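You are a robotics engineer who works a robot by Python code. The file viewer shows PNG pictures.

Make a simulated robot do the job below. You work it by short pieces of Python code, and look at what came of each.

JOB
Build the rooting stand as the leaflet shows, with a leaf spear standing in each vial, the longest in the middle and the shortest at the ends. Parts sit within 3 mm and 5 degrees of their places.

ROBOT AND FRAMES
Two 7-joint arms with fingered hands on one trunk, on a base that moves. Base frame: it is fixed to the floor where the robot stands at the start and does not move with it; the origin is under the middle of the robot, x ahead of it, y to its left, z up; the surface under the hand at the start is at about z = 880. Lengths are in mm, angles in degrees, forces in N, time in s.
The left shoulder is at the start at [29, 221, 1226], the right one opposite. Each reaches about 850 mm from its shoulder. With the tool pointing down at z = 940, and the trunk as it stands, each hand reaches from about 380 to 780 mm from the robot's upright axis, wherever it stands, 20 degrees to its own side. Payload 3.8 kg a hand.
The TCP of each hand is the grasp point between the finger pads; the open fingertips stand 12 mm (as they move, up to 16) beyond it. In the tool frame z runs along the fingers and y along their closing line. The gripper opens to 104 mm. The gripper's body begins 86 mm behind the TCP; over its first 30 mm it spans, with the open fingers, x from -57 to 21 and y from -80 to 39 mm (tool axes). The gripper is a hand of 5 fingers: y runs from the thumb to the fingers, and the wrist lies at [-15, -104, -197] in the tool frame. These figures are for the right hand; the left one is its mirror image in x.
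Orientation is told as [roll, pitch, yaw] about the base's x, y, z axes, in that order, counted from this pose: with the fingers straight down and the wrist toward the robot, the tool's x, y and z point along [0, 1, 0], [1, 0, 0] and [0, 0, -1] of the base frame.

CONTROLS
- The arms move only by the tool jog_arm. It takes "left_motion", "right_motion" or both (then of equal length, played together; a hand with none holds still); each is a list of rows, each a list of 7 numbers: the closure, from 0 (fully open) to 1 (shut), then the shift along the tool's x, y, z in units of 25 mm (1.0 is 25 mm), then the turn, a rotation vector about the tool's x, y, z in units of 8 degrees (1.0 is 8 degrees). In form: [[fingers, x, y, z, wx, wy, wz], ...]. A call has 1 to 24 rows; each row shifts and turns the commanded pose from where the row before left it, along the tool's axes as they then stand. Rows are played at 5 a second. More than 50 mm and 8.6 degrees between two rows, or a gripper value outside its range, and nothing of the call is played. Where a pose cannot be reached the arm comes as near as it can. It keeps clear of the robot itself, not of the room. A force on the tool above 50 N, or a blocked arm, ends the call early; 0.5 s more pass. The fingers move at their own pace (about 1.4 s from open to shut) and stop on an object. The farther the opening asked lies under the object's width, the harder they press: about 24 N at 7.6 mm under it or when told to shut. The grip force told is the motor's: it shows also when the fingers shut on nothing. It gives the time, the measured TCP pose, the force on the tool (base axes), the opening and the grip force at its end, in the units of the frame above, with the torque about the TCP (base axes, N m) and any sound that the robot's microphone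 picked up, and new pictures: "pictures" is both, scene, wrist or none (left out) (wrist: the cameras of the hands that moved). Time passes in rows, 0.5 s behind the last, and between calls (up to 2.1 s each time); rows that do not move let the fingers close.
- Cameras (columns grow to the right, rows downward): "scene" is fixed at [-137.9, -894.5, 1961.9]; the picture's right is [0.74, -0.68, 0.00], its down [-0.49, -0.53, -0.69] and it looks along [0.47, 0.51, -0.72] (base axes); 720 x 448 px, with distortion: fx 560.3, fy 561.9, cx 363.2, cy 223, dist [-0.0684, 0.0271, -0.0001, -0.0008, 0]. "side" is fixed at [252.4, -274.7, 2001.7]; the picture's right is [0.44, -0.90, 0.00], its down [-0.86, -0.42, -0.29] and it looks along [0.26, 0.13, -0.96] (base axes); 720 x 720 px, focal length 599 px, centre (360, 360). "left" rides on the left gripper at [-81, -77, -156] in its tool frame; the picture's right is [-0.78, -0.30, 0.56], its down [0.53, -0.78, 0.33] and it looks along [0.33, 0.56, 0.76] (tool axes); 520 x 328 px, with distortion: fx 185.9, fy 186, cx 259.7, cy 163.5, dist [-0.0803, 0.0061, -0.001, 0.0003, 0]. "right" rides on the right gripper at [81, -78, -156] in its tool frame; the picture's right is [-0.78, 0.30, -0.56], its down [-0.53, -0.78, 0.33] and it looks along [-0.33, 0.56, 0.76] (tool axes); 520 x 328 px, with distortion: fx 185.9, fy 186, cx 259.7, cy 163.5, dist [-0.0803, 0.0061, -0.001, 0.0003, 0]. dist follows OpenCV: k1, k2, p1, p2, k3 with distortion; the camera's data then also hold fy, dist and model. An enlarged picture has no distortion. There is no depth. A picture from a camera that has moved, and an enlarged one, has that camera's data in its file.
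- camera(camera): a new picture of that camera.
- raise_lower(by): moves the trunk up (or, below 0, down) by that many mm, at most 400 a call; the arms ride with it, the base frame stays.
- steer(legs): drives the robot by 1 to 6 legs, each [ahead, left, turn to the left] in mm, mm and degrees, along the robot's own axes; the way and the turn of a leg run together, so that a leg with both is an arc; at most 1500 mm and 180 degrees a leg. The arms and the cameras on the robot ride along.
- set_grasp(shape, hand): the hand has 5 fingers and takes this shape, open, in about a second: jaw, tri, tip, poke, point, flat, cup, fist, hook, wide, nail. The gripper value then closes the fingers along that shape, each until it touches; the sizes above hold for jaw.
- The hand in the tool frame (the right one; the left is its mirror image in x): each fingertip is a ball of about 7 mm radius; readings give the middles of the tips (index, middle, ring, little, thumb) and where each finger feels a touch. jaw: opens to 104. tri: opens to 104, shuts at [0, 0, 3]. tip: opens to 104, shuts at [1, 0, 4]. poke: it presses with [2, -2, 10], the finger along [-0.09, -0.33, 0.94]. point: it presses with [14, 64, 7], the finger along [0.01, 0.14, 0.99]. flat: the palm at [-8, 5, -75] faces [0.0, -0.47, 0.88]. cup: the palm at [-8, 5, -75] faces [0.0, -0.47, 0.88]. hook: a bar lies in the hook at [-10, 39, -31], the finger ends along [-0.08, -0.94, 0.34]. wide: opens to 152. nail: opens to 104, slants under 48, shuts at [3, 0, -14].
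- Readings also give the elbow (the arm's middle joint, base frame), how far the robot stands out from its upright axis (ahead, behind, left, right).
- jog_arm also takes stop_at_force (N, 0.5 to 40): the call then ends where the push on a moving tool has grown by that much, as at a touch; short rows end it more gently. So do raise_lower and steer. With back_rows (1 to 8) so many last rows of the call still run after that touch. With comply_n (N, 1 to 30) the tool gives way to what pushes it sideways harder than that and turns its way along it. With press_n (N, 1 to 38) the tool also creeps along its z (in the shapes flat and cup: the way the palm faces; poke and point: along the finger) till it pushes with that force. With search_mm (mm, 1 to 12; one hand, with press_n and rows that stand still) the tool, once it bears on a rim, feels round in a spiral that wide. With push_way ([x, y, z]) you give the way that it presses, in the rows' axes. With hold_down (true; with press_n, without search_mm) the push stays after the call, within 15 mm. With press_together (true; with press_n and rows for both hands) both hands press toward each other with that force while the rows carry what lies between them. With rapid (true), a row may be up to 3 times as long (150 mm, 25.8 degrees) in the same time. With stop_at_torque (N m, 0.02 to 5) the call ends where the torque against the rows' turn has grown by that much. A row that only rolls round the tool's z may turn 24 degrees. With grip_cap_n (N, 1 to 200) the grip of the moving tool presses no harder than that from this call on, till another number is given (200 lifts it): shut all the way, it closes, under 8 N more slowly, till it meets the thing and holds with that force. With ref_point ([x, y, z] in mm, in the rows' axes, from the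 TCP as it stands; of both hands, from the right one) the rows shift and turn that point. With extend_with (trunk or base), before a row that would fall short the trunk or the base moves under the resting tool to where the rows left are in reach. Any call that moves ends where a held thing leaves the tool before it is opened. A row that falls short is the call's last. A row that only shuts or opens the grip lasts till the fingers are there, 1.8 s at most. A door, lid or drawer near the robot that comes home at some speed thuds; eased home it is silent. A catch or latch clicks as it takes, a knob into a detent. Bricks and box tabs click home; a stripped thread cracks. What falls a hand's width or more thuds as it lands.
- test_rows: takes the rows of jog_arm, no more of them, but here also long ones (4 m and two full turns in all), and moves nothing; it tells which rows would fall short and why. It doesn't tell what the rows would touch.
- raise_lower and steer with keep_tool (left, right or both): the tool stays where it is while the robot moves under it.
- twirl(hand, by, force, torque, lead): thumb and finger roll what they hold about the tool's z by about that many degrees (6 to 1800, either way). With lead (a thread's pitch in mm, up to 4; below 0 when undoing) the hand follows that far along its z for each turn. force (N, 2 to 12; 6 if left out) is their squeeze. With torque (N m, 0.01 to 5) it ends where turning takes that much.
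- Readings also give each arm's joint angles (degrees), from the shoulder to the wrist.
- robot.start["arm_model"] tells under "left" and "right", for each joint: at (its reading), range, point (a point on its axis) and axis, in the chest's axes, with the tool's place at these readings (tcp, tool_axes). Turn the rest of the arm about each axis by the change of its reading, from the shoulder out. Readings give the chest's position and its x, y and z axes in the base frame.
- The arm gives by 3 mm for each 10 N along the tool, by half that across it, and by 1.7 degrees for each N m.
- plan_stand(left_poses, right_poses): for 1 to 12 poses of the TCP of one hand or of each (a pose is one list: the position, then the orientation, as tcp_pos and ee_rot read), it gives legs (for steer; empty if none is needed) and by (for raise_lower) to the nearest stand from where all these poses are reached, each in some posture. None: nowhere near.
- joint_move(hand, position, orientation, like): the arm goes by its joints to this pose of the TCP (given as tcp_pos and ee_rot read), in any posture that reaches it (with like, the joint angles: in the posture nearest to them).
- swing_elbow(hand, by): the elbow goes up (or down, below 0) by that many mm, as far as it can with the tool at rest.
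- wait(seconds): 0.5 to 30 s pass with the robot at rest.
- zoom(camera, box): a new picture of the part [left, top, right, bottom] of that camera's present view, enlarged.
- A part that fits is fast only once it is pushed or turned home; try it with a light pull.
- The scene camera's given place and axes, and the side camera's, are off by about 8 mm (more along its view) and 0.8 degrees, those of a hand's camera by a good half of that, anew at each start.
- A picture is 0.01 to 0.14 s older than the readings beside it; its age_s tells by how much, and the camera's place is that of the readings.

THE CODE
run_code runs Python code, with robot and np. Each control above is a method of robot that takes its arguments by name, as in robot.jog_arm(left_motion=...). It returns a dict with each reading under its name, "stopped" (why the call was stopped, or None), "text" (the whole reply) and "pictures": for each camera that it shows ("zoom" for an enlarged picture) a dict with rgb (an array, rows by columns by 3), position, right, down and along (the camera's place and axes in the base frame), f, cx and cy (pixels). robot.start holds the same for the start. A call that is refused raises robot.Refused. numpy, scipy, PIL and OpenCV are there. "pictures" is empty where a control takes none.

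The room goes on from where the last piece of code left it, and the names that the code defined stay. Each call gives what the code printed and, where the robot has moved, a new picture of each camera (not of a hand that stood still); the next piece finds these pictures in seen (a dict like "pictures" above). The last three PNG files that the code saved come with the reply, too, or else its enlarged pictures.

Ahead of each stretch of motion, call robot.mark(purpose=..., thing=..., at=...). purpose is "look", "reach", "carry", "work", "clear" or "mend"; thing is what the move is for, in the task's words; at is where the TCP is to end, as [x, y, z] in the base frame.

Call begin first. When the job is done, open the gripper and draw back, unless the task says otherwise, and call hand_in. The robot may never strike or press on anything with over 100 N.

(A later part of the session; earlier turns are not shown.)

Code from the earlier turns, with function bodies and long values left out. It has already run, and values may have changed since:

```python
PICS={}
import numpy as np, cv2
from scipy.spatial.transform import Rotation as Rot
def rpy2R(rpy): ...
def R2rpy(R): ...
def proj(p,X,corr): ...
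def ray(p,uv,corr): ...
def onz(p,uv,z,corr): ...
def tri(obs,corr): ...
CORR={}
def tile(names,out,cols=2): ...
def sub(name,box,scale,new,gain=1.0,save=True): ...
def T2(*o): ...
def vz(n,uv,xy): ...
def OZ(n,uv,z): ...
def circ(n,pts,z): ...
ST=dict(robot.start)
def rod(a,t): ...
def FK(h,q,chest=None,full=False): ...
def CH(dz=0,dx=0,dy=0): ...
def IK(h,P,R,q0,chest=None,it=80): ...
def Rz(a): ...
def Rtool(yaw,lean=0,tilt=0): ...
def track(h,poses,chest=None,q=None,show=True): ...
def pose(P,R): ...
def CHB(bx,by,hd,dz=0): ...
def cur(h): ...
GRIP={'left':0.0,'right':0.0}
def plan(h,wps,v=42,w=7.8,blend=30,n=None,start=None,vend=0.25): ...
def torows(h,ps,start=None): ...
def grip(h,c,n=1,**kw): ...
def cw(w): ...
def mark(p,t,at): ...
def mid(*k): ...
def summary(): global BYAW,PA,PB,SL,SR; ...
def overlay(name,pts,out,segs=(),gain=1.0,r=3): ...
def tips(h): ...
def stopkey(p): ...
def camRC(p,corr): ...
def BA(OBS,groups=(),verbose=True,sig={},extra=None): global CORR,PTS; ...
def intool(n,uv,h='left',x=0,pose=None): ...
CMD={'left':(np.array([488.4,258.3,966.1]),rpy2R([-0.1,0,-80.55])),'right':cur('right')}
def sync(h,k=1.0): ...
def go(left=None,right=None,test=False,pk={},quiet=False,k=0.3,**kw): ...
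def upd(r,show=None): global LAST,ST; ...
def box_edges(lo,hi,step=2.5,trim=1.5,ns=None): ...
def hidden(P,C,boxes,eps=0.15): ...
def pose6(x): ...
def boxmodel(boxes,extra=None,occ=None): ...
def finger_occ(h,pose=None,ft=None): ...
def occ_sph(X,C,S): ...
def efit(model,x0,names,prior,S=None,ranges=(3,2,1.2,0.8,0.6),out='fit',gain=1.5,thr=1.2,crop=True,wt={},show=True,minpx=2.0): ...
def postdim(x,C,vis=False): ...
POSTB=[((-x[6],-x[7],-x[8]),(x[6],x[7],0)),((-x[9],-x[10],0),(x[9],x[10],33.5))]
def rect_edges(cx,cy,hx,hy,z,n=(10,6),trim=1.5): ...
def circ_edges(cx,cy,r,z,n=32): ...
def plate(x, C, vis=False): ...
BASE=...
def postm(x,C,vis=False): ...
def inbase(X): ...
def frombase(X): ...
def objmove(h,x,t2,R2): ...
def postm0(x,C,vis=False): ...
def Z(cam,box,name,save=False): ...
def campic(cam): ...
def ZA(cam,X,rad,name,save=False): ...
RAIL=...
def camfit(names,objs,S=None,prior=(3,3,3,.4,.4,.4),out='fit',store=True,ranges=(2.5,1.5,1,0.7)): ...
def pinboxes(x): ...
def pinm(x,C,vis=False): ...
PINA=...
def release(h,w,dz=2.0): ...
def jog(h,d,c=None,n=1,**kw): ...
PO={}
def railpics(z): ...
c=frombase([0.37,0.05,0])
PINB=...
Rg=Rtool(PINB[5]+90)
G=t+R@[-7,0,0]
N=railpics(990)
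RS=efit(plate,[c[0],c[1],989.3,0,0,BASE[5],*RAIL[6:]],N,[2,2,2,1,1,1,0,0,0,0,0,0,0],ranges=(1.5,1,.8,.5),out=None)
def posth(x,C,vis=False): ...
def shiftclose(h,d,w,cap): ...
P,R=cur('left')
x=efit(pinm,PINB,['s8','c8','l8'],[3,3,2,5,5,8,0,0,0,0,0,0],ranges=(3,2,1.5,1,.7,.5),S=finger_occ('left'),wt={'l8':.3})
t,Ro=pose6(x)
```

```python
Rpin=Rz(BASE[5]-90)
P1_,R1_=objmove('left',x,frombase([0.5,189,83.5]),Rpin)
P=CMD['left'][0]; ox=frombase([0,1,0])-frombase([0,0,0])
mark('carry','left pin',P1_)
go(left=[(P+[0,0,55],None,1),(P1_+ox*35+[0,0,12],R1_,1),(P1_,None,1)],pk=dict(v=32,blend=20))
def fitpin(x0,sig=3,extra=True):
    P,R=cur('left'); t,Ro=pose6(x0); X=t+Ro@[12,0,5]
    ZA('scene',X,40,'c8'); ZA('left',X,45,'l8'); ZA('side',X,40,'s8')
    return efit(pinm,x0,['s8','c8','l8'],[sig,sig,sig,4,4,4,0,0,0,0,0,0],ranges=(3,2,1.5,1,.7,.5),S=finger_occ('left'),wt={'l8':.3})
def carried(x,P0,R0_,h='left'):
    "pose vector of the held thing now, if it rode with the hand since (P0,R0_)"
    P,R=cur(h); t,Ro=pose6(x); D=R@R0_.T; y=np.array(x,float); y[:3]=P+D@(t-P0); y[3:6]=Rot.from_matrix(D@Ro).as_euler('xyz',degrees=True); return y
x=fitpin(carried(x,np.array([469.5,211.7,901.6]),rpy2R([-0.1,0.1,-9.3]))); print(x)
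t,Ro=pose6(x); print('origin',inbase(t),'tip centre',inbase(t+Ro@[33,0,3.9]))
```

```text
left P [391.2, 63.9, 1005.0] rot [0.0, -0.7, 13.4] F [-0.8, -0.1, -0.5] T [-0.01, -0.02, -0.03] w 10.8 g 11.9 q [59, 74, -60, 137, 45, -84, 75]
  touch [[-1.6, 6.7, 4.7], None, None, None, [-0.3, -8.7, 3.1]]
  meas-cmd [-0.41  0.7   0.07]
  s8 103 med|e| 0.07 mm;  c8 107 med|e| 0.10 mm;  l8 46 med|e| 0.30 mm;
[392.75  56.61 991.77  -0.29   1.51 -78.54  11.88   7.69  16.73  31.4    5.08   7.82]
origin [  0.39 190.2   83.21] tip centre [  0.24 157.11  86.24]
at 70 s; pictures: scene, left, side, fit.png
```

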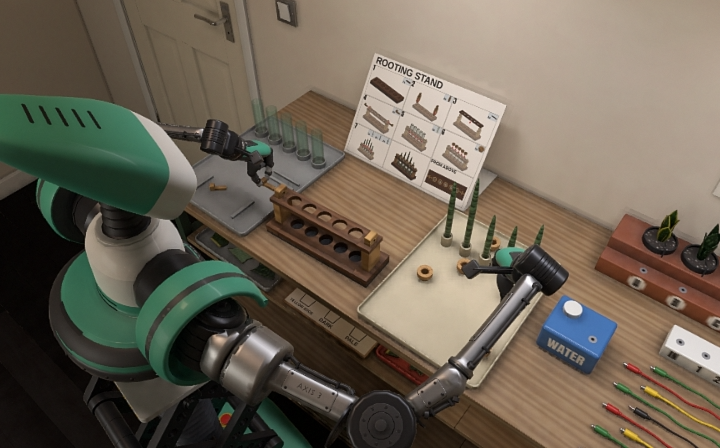

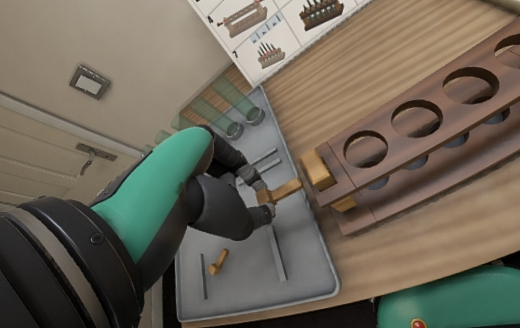

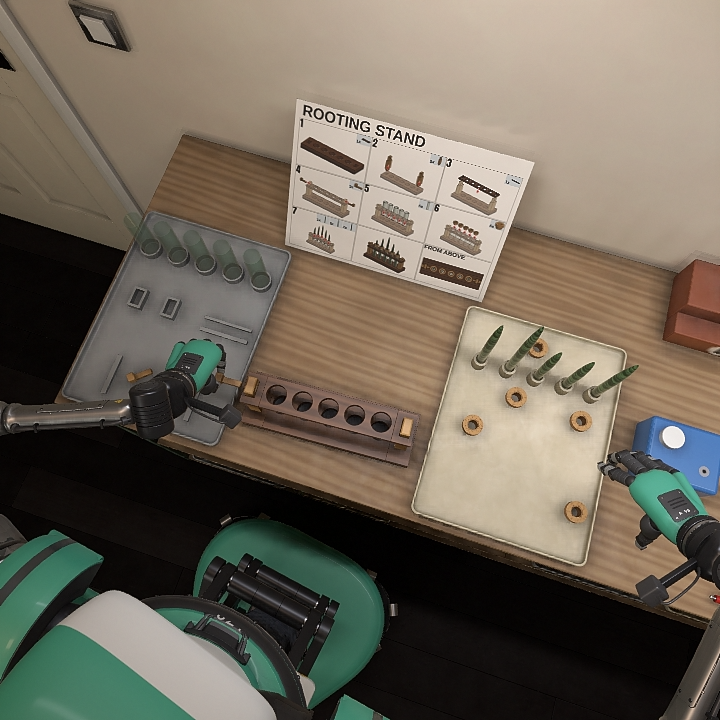

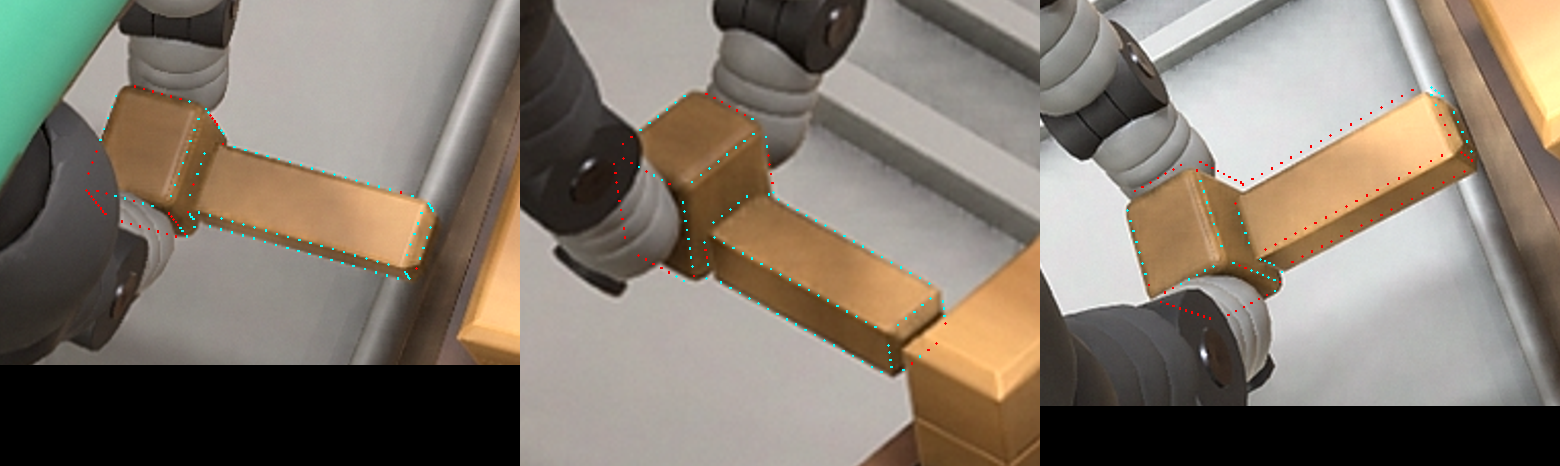

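```python
Rpin=Rz(PO['L'][5]-90)
P1_,R1_=objmove('left',x,frombase([0.5,183,82.2]),Rpin)
P2_,R2_=objmove('left',x,frombase([0.5,143.9,82.2]),Rpin)
mark('work','left pin',P2_)
P0,R0_=cur('left')
r=go(left=[(P1_,R1_,1),(P2_,R2_,1)],pk=dict(v=3.5,w=1,blend=1.5,vend=0.5),stop_at_force=4)
x=fitpin(carried(x,P0,R0_)); print(x)
t,Ro=pose6(x); print('origin',inbase(t),'tip centre',inbase(t+Ro@[33,0,3.9]))
```

```text
left P [400.7, 18.2, 1003.1] rot [-1.3, -1.0, 13.8] F [-0.1, 0.1, 1.8] T [0.02, -0.03, -0.03] w 9.7 g 11.7 q [60, 63, -61, 135, 41, -90, 78]
  touch [[-1.0, 7.0, 4.0], None, None, None, [-1.1, -8.9, 2.8]]
  meas-cmd [-0.14 -0.22 -0.66]
  s8 74 med|e| 0.14 mm;  c8 74 med|e| 0.19 mm;  l8 58 med|e| 0.30 mm;
[401.86  10.29 991.69  -4.06  -0.6  -76.84  11.88   7.69  16.73  31.4    5.08   7.82]
origin [ -0.13 142.99  83.13] tip centre [  0.95 110.05  87.36]
at 74 s; pictures: scene, left, side, fit.png
```

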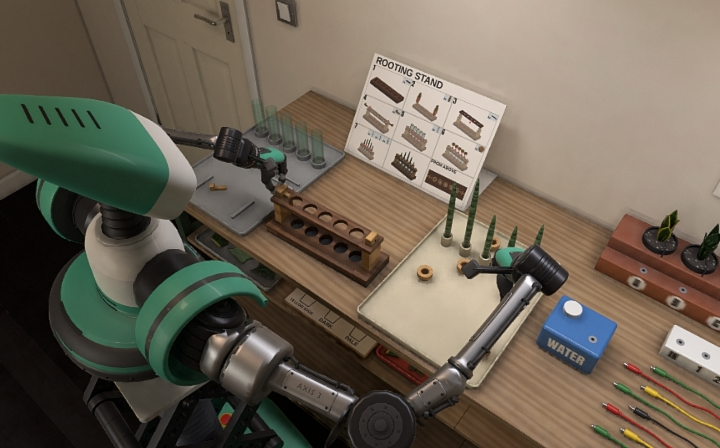

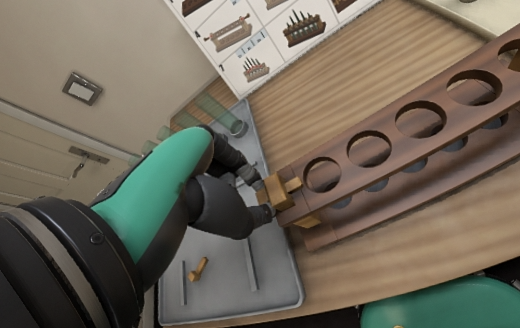

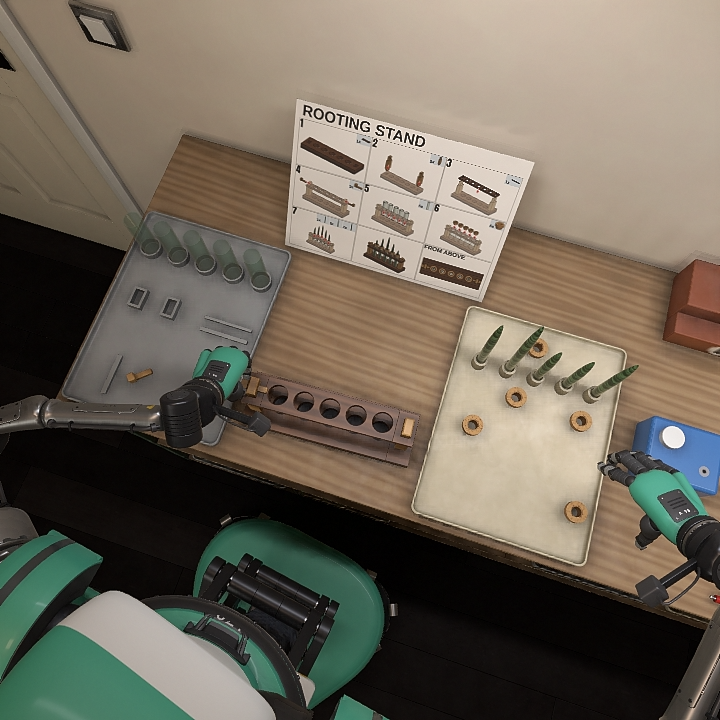

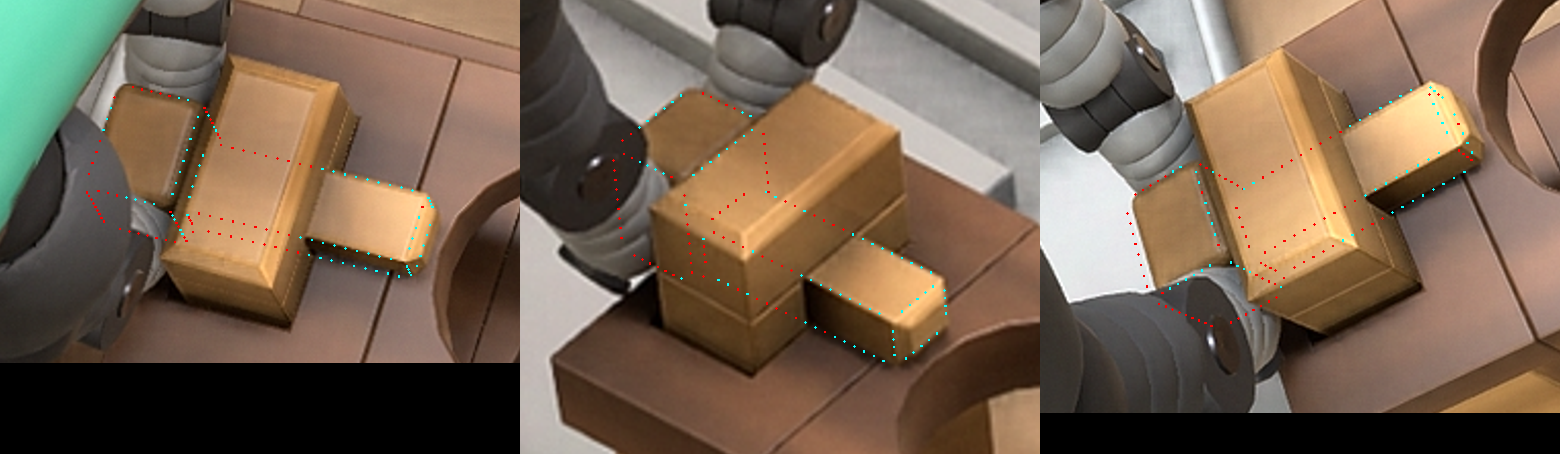

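```python
P=cur('left')[0]
mark('clear','left pin',P+ox*15+[0,0,15])
grip('left',cw(28))
t,R=pose6(PINA); Rg=Rtool(PINA[5]-90); G=t+R@[-7.0,0,0]+Rg@[0.6,1,0]
W=[(P+ox*14+[0,0,14],None,None),(P+ox*60+[0,0,20],Rtool(-5),None),([G[0]+10,G[1]-20,975],Rtool(-100),None),([G[0],G[1],935],Rg,cw(30)),([G[0],G[1],914],None,None)]
go(left=W,test=True,pk=dict(blend=10,w=8.4))
mark('reach','right pin',[G[0],G[1],901])
go(left=W,pk=dict(blend=10,w=8.4)); print(G)
def fitstand(show=True):
    global RS
    N=railpics(990)
    RS=efit(plate,RS,N,[2,2,2,1,1,1,0,0,0,0,0,0,0],ranges=(3,2,1,.8,.5),out=None,show=False); print('rail',RS[:6],inbase(RS[:3]))
    for k in 'LR':
        X=PO[k][:3]; ZA('side',X,70,'sp'+k); ZA('scene',X-[0,0,15],65,'cp'+k)
        PO[k]=efit(posth,[*PO[k][:6],5.4,12.7,21.7],['sp'+k,'cp'+k],[2,2,1,2,1,1,0,0,0],out='fit'+k if show else None,ranges=(3,2,1.2,.8,.5),show=False); t,R=pose6(PO[k]); print(k,PO[k][:6],'hole',inbase(t+R@[0,0,17.2]))
fitstand()
b=efit(plate,BASE,['spL','spR','cpL','cpR'],[2,2,0,0,0,1,0,0,0,0,0,0,0],ranges=(2,1,.8,.5),out=None); print('base',b[:6],BASE[:6])
```

```text
left P [401.5, 18.1, 1003.9] rot [-1.3, -0.9, 13.8] F [-0.34, 0.5, 0.31] T [-0.02, -0.01, 0.01] w 27.5 g 0.0 q [60, 63, -62, 135, 41, -90, 78]
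left 21 rows: every row is in reach
left P [331.1, 246.1, 914.1] rot [-0.2, 0.0, -129.6] F [0.2, 0.1, 0.8] T [0.0, 0.02, 0.0] w 30.1 g 0.0 q [58, 76, -66, 85, 114, -99, -123]
  meas-cmd [1.58 0.52 0.1 ]
[329.52 245.58 888.27]
rail [ 431.85 -129.64  989.59   -0.      0.15   11.9 ] [ 0.72 -0.11 81.03]
L [403.72   4.57 977.37  -0.06   0.08  11.62] hole [  0.55 137.03  86.  ]
R [ 459.23 -264.12  977.48    0.08   -0.12   11.72] hole [   0.08 -137.38   86.12]
  spL 68 med|e| 0.15 mm;  spR 86 med|e| 0.22 mm;  cpL 89 med|e| 0.20 mm;  cpR 134 med|e| 0.20 mm;
base [ 431.18 -129.6   908.56    0.      0.     11.69] [ 431.13 -129.68  908.56    0.      0.     11.76]
at 80 s; pictures: scene, left, side, fitL.png, fitR.png
```

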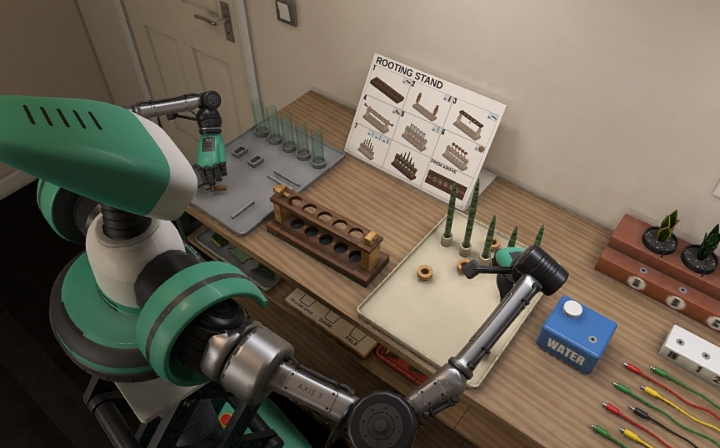

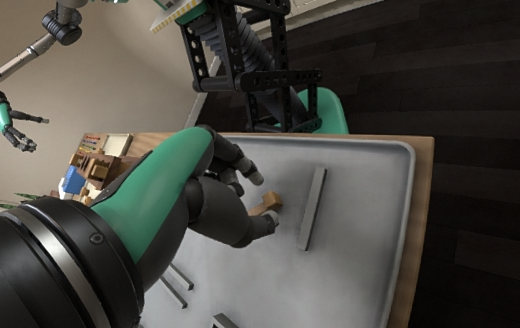

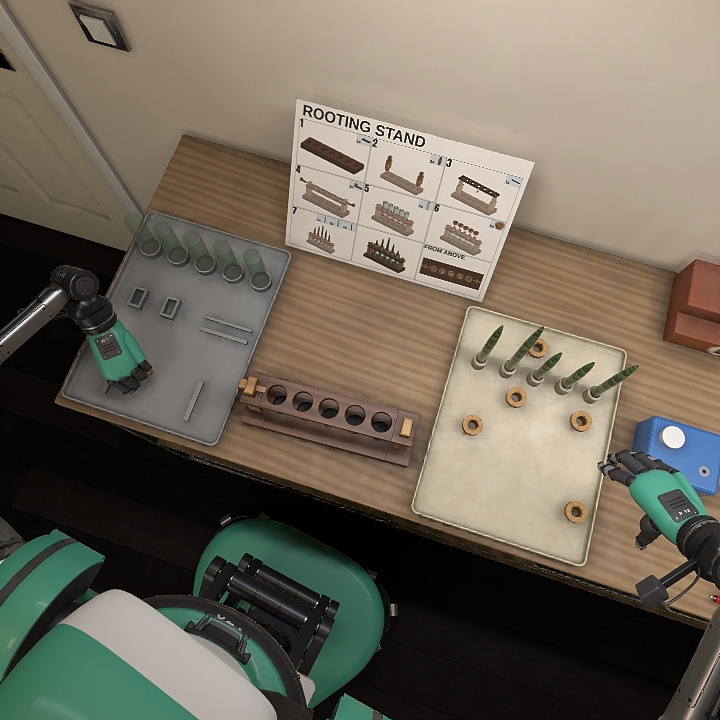

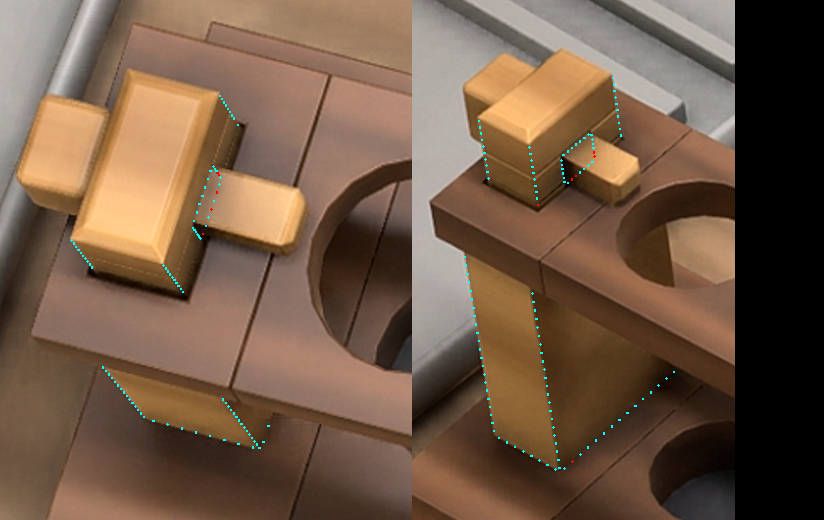

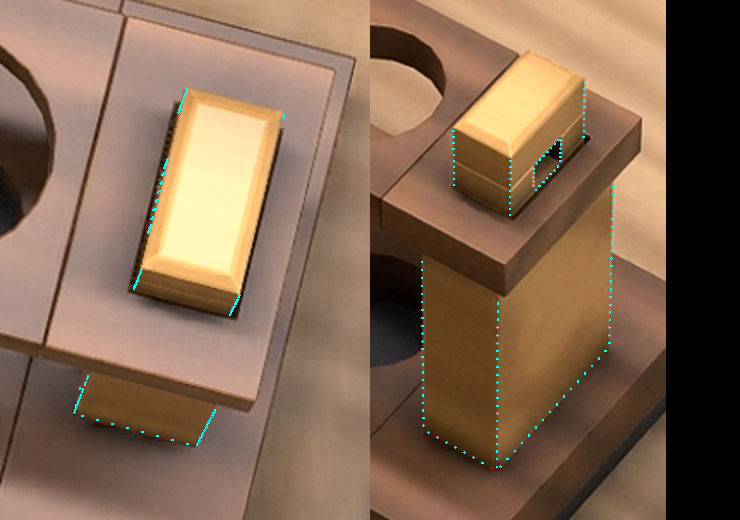

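```python
sync('left',0.8)
go(left=[([G[0],G[1],901.5],Rg,None)],pk=dict(v=8))
P,R=cur('left'); t,Ro=pose6(PINA)
print([ (Ro.T@(np.array(k[:3])-t)).round(1) for k in np.array(tips('left'))[[0,4]]])
ZA('scene',P,40,'c8'); ZA('left',P-[0,0,5],40,'l8')
tile([overlay('c8',tips('left'),None,gain=1.5),overlay('l8',tips('left'),None,gain=1.3)],'t2',2)
```

```text
left P [330.7, 245.9, 902.3] rot [0.2, 0.0, -129.6] F [0.2, 0.1, -0.4] T [0.02, -0.01, -0.02] w 30.1 g 0.0 q [57, 76, -67, 84, 114, -97, -124]
  meas-cmd [1.18 0.32 0.8 ]
[array([ -5.3, -22.3,  10. ]), array([-6. , 23.7, 10.8])]
at 81 s; pictures: scene, left, side, t2.png
```

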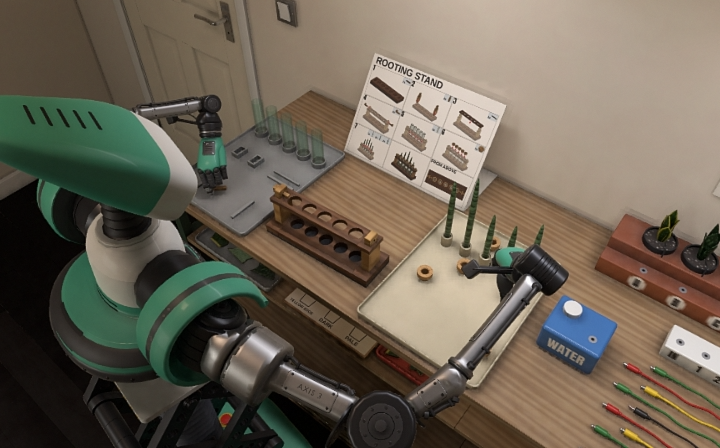

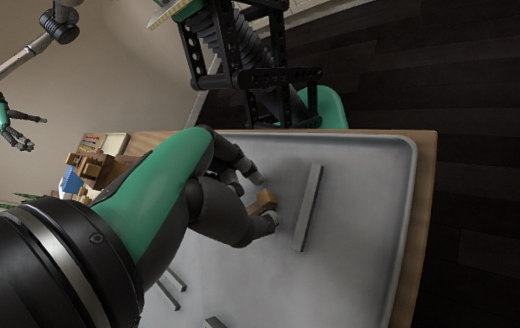

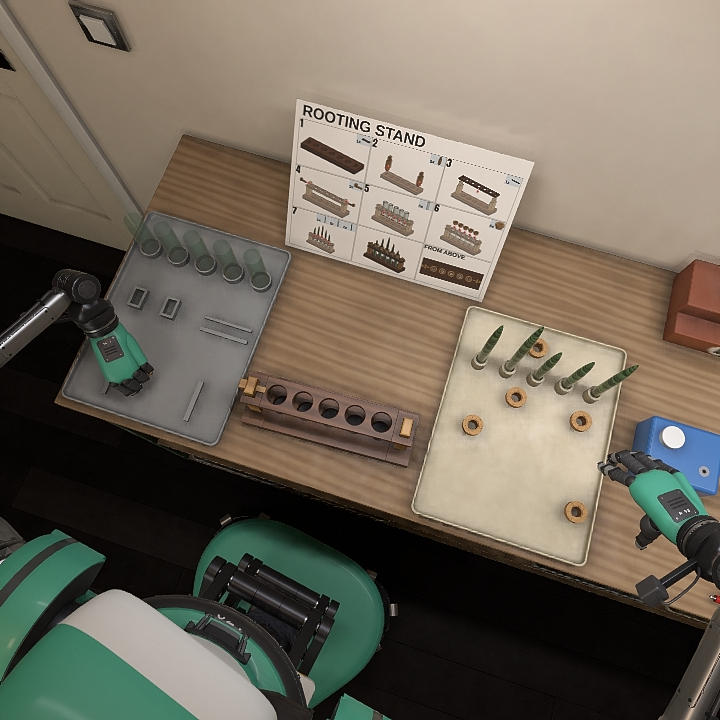

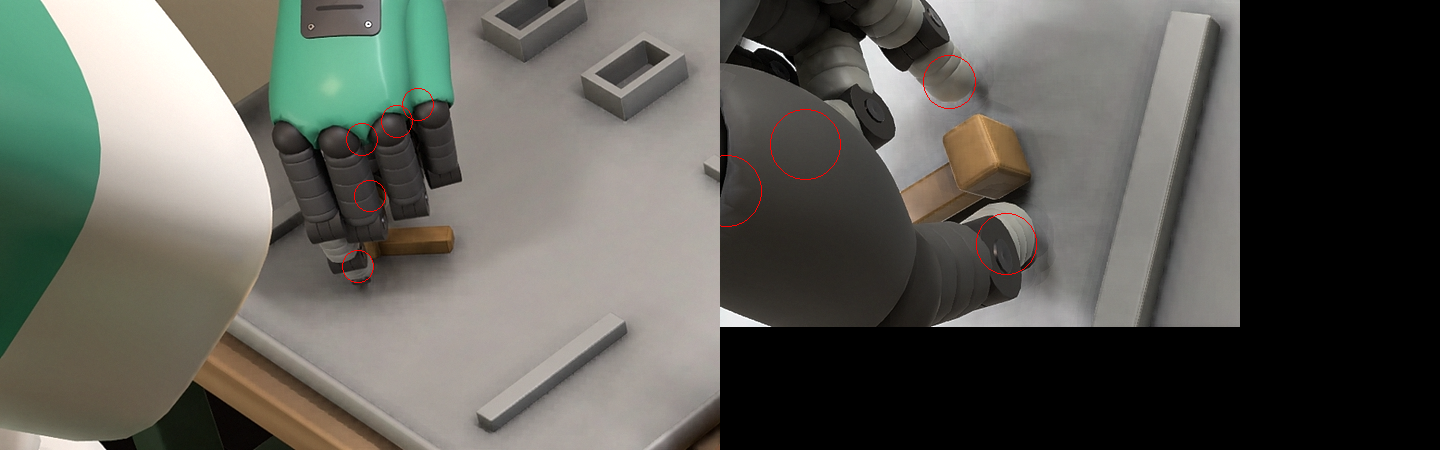

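```python
d=Ro@[-1.4,0,-0.9]
mark('reach','right pin',cur('left')[0]+d)
shiftclose('left',d,24,12)
P0,R0_=cur('left')
ZA('scene',P0,40,'c8'); ZA('left',P0-[0,0,5],40,'l8')
x=efit(pinm,PINA,['c8','l8'],[2,2,.5,2,1,6,0,0,0,0,0,0],ranges=(3,2,1.5,1,.7,.5),S=finger_occ('left'),wt={'l8':.5}); print(x)
t,Ro=pose6(x); print('in tool',R0_.T@(t-P0))
Rpin=Rz(BASE[5]+90)
P1_,R1_=objmove('left',x,frombase([0.1,-189,83.5]),Rpin)
P=CMD['left'][0]
W=[(P+[0,0,60],None,1),([390,130,1050],Rtool(-85),1),([455,-250,1060],Rtool(5),1),(P1_-ox*22+[0,0,42],R1_,1),(P1_-ox*14+[0,0,3],None,1),(P1_,None,1)]
go(left=W,test=True,pk=dict(v=48,w=8.4,blend=14))
print(P1_,R2rpy(R1_))
```

```text
left P [328.2, 247.6, 900.0] rot [0.2, 0.0, -129.6] F [-0.1, -0.4, 0.1] T [0.0, 0.04, 0.05] w 13.2 g 12.1 q [57, 76, -67, 84, 114, -97, -124]
  touch [[-1.3, 7.8, 3.4], None, None, None, [0.3, -8.3, 2.0]]
  tips [[-0.8, 11.1, 4.4], [8.1, -2.9, -53.4], [25.4, -6.9, -60.4], [36.5, -8.5, -67.5], [0.3, -14.4, 2.5]]
  c8 99 med|e| 0.12 mm;  l8 16 med|e| 0.15 mm;
[335.43 242.05 888.41   0.85   1.26 -38.96  11.88   7.69  16.73  31.4    5.08   7.82]
in tool [ 9.07 -0.34 11.62]
left 23 rows: every row is in reach
[ 471.89 -322.7  1004.33] [ 1.33 -0.83 11.13]
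at 83 s; pictures: scene, left, side, fit.png
```

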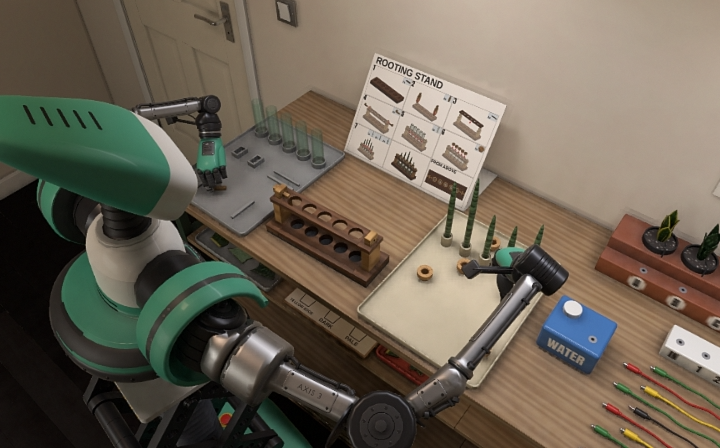

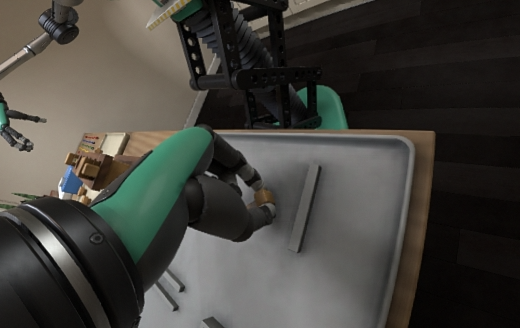

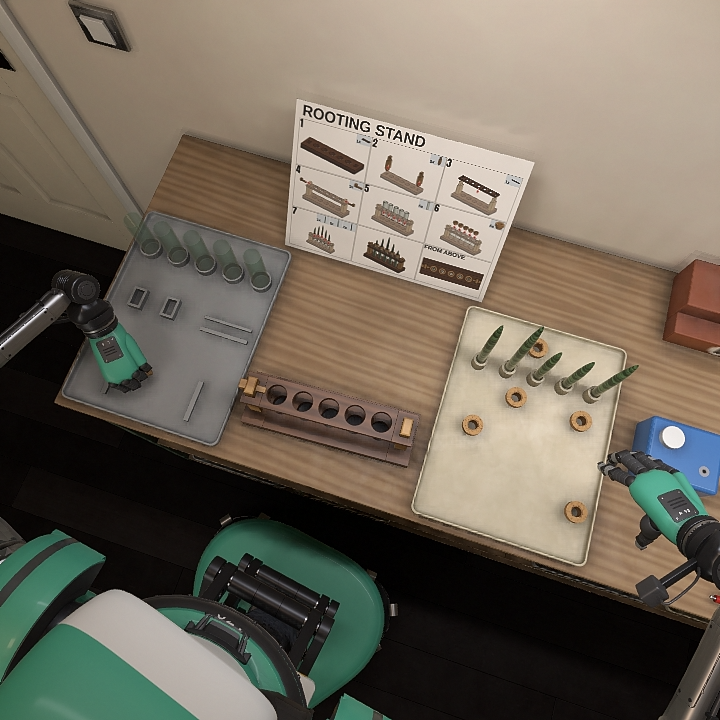

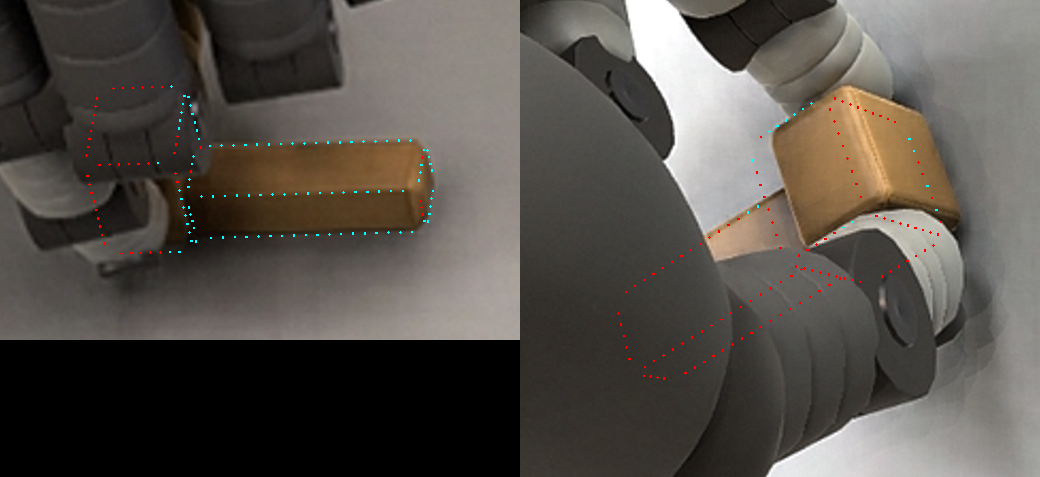

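```python
mark('carry','right pin',P1_)
go(left=W,pk=dict(v=48,w=8.4,blend=14))
def fitpin2(x0,sig=3,cams=('side','scene','right')):
    t,Ro=pose6(x0); X=t+Ro@[12,0,5]; N=[]
    for c_ in cams: ZA(c_,X,45,c_+'9'); N.append(c_+'9')
    return efit(pinm,x0,N,[sig,sig,sig,4,4,4,0,0,0,0,0,0],ranges=(3,2,1.5,1,.7,.5),S=finger_occ('left'),wt={'left9':.3,'right9':.3})
x=fitpin2(carried(x,P0,R0_)); print(x)
t,Ro=pose6(x); print('origin',inbase(t),'tip centre',inbase(t+Ro@[33,0,3.9]))
```

```text
left P [469.5, -323.8, 1003.4] rot [1.3, -1.0, 10.8] F [-0.8, -0.6, -1.1] T [0.01, 0.0, -0.01] w 12.5 g 11.5 q [88, -7, -89, 76, 46, -93, 92]
  touch [[-1.2, 7.1, 3.7], None, None, None, [-0.3, -9.1, 3.5]]
  meas-cmd [-2.39 -1.1  -0.93]
  side9 0 med|e| 0.00 mm;  scene9 19 med|e| 0.10 mm;  right9 44 med|e| 0.24 mm;
[ 470.18 -316.94  992.41   -1.82    5.71   98.92   11.88    7.69   16.73   31.4     5.08    7.82]
origin [   0.08 -191.3    83.85] tip centre [   1.6  -158.11   84.44]
at 88 s; pictures: scene, left, side, fit.png
```

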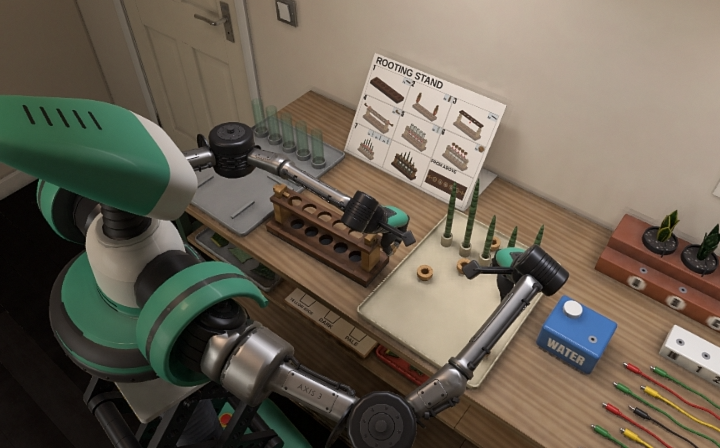

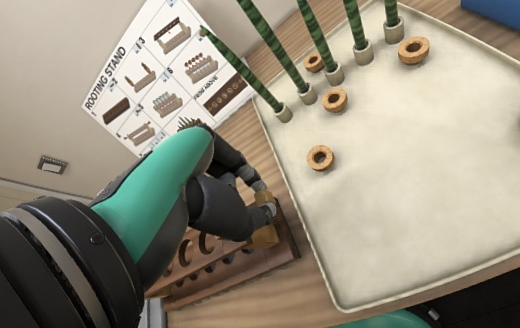

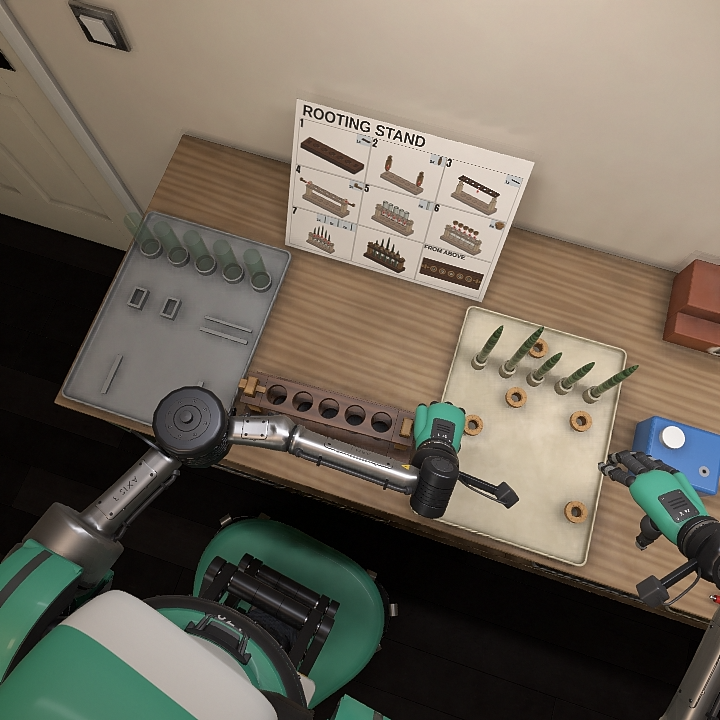

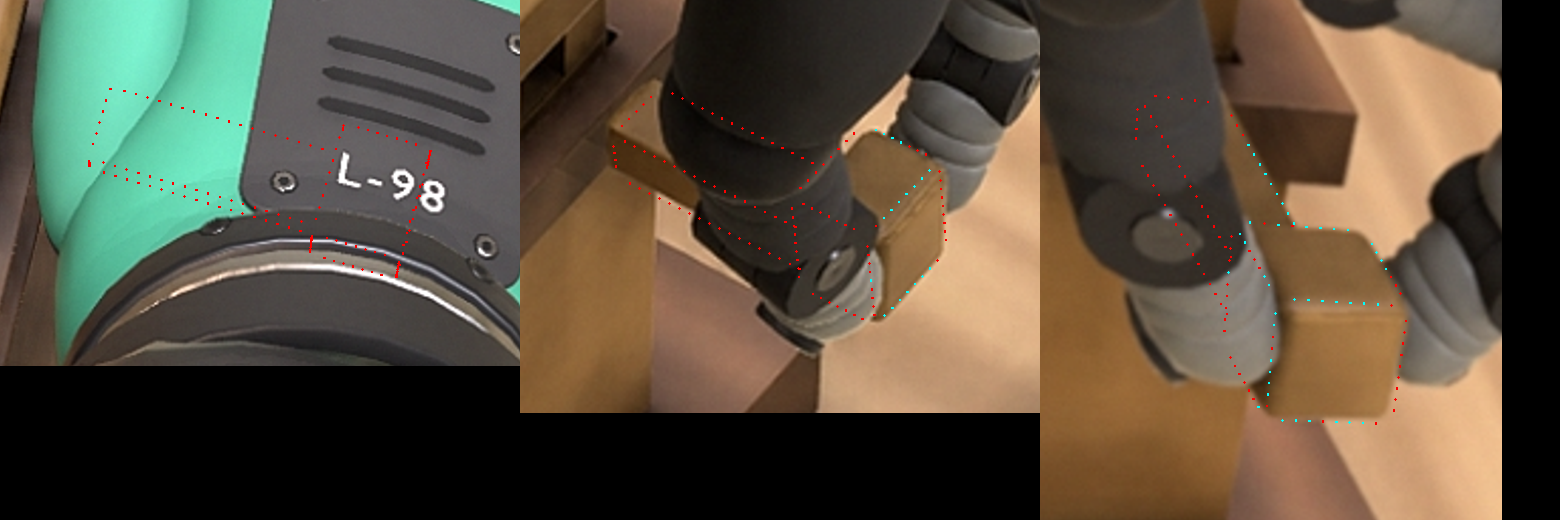

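```python
def railm(x,C,vis=False):
    "rail: top face features and the lower outline"
    hw,hl,sy,hx,hy,pt,r=x[6:13]
    E=[box_edges((-hw,-hl,-11.7),(hw,hl,0),ns=(16,70,4))]+[circ_edges(0,k*pt,r,0,24) for k in range(-2,3)]
    P=np.vstack([e[0] for e in E]); T=np.vstack([e[1] for e in E]); t,R=pose6(x)
    if vis: return ~hidden(P,R.T@(C-t),[((-hw,-hl,-11.7),(hw,hl,0))]+[((-15,s*sy-8,0),(15,s*sy+8,22)) for s in(-1,1)])
    return P@R.T+t,T@R.T
def basem(x,C,vis=False):
    hw,hl,sy,hx,hy,pt,r=x[6:13]
    E=[box_edges((-hw,-hl,-17),(hw,hl,0),ns=(25,70,5))]+[circ_edges(0,k*pt,r,0,24) for k in range(-2,3)]
    P=np.vstack([e[0] for e in E]); T=np.vstack([e[1] for e in E]); t,R=pose6(x)
    if vis: return ~hidden(P,R.T@(C-t),[((-hw,-hl,-17),(hw,hl,0)),((-28,-152,69),(28,152,81))]+[((-23.5,s*sy-11,0),(23.5,s*sy+11,69)) for s in(-1,1)])&(P[:,2]>-16.9)
    return P@R.T+t,T@R.T
STAND=lambda:[(railm,RS),(basem,BASE),(posth,PO['R']),(posth,PO['L'])]
ZA('right',frombase([0,-130,40]),100,'r9w'); ZA('left',frombase([0,-110,50]),90,'l9w'); ZA('left',frombase([0,-175,88]),35,'left9')
print(camfit(['r9w'],STAND(),S=finger_occ('left'),out='fit0'),camfit(['l9w'],STAND(),S=finger_occ('left'),out='fit1'))
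print(PICS['right9']['position'],PICS['r9w']['position'],PICS['left9']['position'],PICS['l9w']['position'])
x0=carried(np.r_[335.43,242.05,888.41,0,0,-39.3,PINA[6:]],P0,R0_); print(x0)
x=efit(pinm,x0,['scene9','right9','left9'],[3,3,3,3,3,3,0,0,0,0,0,0],ranges=(2.5,2,1.5,1,.7,.5),S=finger_occ('left')*[1,1,1,0.7],wt={'left9':.6,'right9':.6},gain=1.8); print(x)
t,Ro=pose6(x); print('origin',inbase(t),'tip centre',inbase(t+Ro@[33,0,3.9]))
```

```text
r9w 309 med|e| 0.19 mm;
  l9w 181 med|e| 0.17 mm;
[ 1.14 -0.55  2.86 -0.04 -0.35 -0.01] [11.3   7.69  5.    1.26 -2.5  -0.11]
[ 366.3 -598.  1255. ] [ 366.3 -598.  1255. ] [ 407.4 -423.1 1156.1] [ 407.4 -423.1 1156.1]
[ 467.62 -314.66  991.98   -1.01   -1.09  101.12   11.88    7.69   16.73   31.4     5.08    7.82]
  scene9 35 med|e| 0.22 mm;  right9 64 med|e| 0.32 mm;  left9 22 med|e| 0.12 mm;
[ 471.37 -314.29  989.96   -0.96    2.91   99.78   11.88    7.69   16.73   31.4     5.08    7.82]
origin [   1.78 -188.94   81.4 ] tip centre [   2.86 -155.8    83.62]
at 88 s; pictures: fit0.png, fit1.png, fit.png
```

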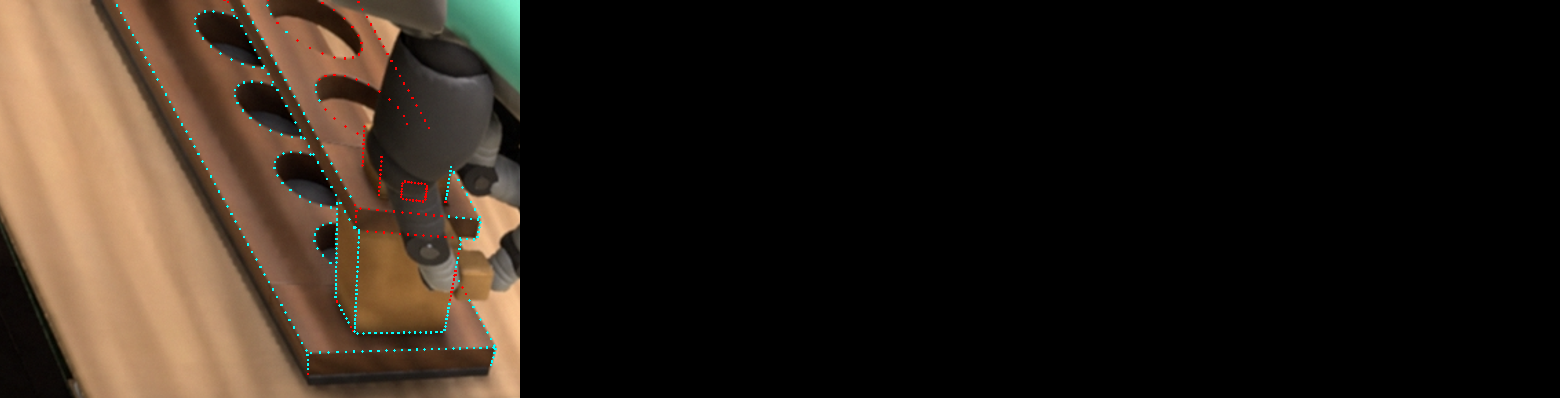

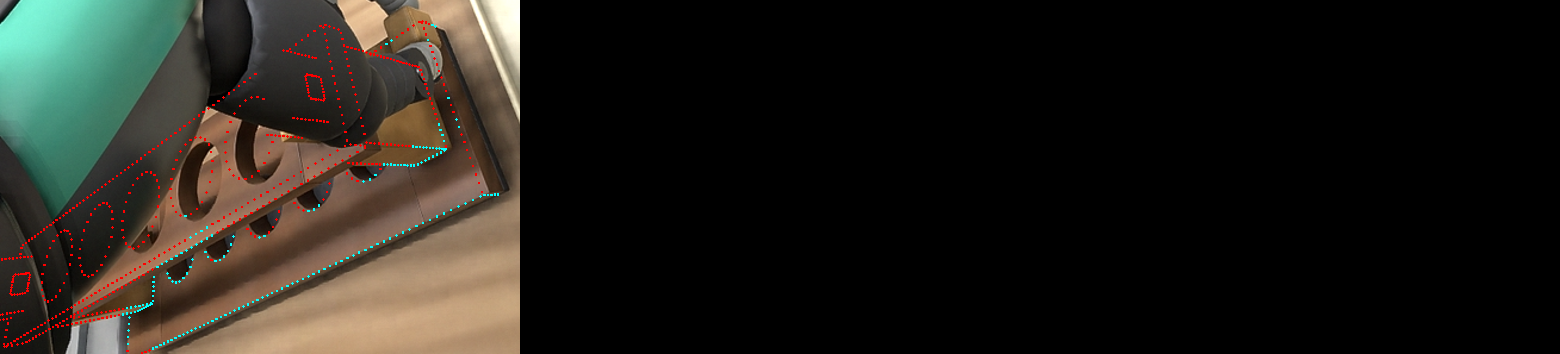

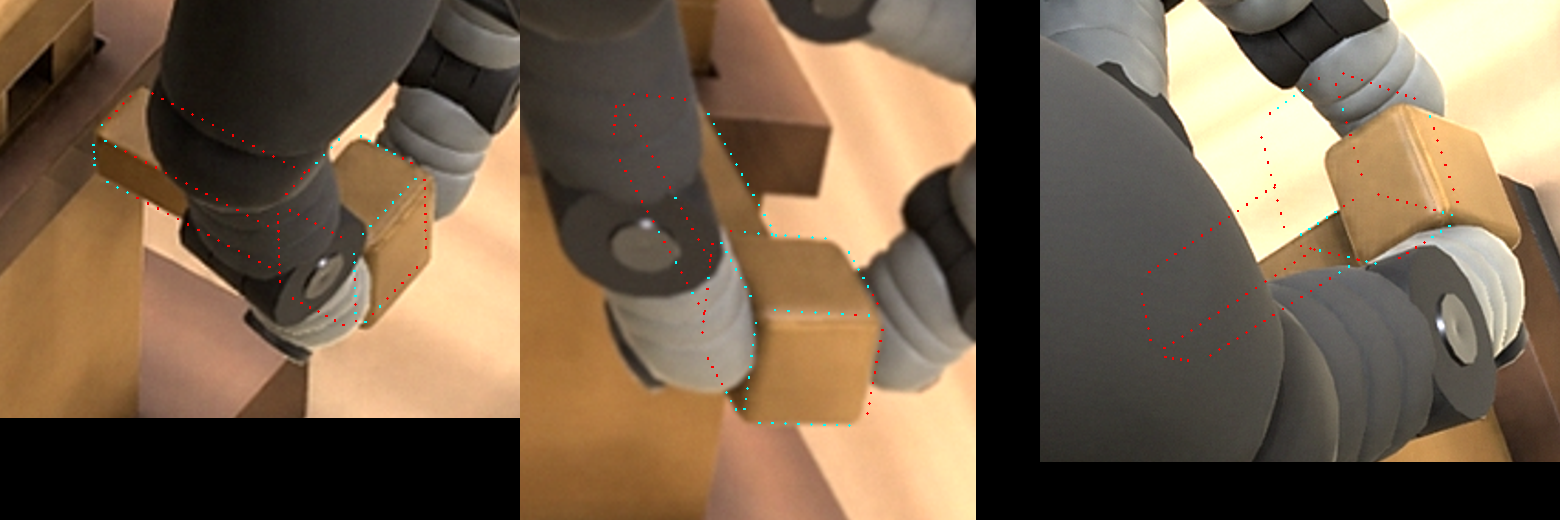

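```python
CORR.pop(PICS['l9w']['_k'])
def rbox(lo,hi,r,C,ns,trim=2.2,crease=True):
    "edge points of a rounded box as seen from C (own frame): points, tangents, visible"
    lo=np.array(lo,float)+r; hi=np.array(hi,float)-r; P=[];T=[];V=[]
    for a in range(3):
        b,c_=[i for i in range(3) if i!=a]
        for sb in(-1,1):
            for sc in(-1,1):
                p=np.zeros((ns[a],3)); p[:,a]=np.linspace(lo[a]-r+trim,hi[a]+r-trim,ns[a]); p[:,b]=hi[b] if sb>0 else lo[b]; p[:,c_]=hi[c_] if sc>0 else lo[c_]
                v=C-p.mean(0); fb=v[b]*sb>0; fc=v[c_]*sc>0; n=np.zeros(3)
                if fb!=fc:
                    n[b]=-v[c_]; n[c_]=v[b]; n/=np.linalg.norm(n)
                    if n[b]*sb+n[c_]*sc<0: n=-n
                else: n[b]=sb*.707; n[c_]=sc*.707
                t=np.zeros((ns[a],3)); t[:,a]=1; P.append(p+r*n); T.append(t); V.append(np.full(ns[a],(fb!=fc) or (fb and fc and crease)))
    return np.vstack(P),np.vstack(T),np.concatenate(V)
def pinr(x,C,vis=False,occ=None):
    bx=pinboxes(x); t,R=pose6(x); Cl=R.T@(C-t)
    a=rbox(*bx[0],1.5,Cl,(7,9,10),crease=False); b=rbox(*bx[1],0.3,Cl,(22,6,5),trim=1.2)
    P=np.vstack([a[0],b[0]]); T=np.vstack([a[1],b[1]])
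    if vis:
        v=np.r_[a[2]&~hidden(a[0],Cl,bx[1:]),b[2]&~hidden(b[0],Cl,bx[:1],0)&(b[0][:,0]>0.8)&(b[0][:,0]<x[9]-0.8)]
        return v
    return P@R.T+t,T@R.T
xd=efit(pinr,PINA,['s_pinA','c_pinA'],[3,3,1,.1,.1,4,1,1,1,0,1,1],out='fit0',ranges=(1,.7,.5)); print(xd)
sub('scene9',(270,130,450,290),4,'scene9z',2.0); 
a=sub('left9',(130,40,400,280),2.5,'left9z',1.5,save=False); b=sub('l8',(130,40,400,280),2.5,'l8z',1.5,save=False)
for n in('left9','l8'): print(PICS[n]['f'],PICS[n]['cx'],PICS[n]['cy'])
tile(['left9z','l8z'],'t1')
```

```text
s_pinA 109 med|e| 0.01 mm;  c_pinA 107 med|e| 0.12 mm;
[335.38 241.94 888.15   0.65   0.06 -39.45  12.49   7.95  17.84  31.4    5.11   8.07]
897.4 314.5 -65.6
752.9 232.9 9.6
at 88 s; pictures: fit0.png, scene9z.png, t1.png
```

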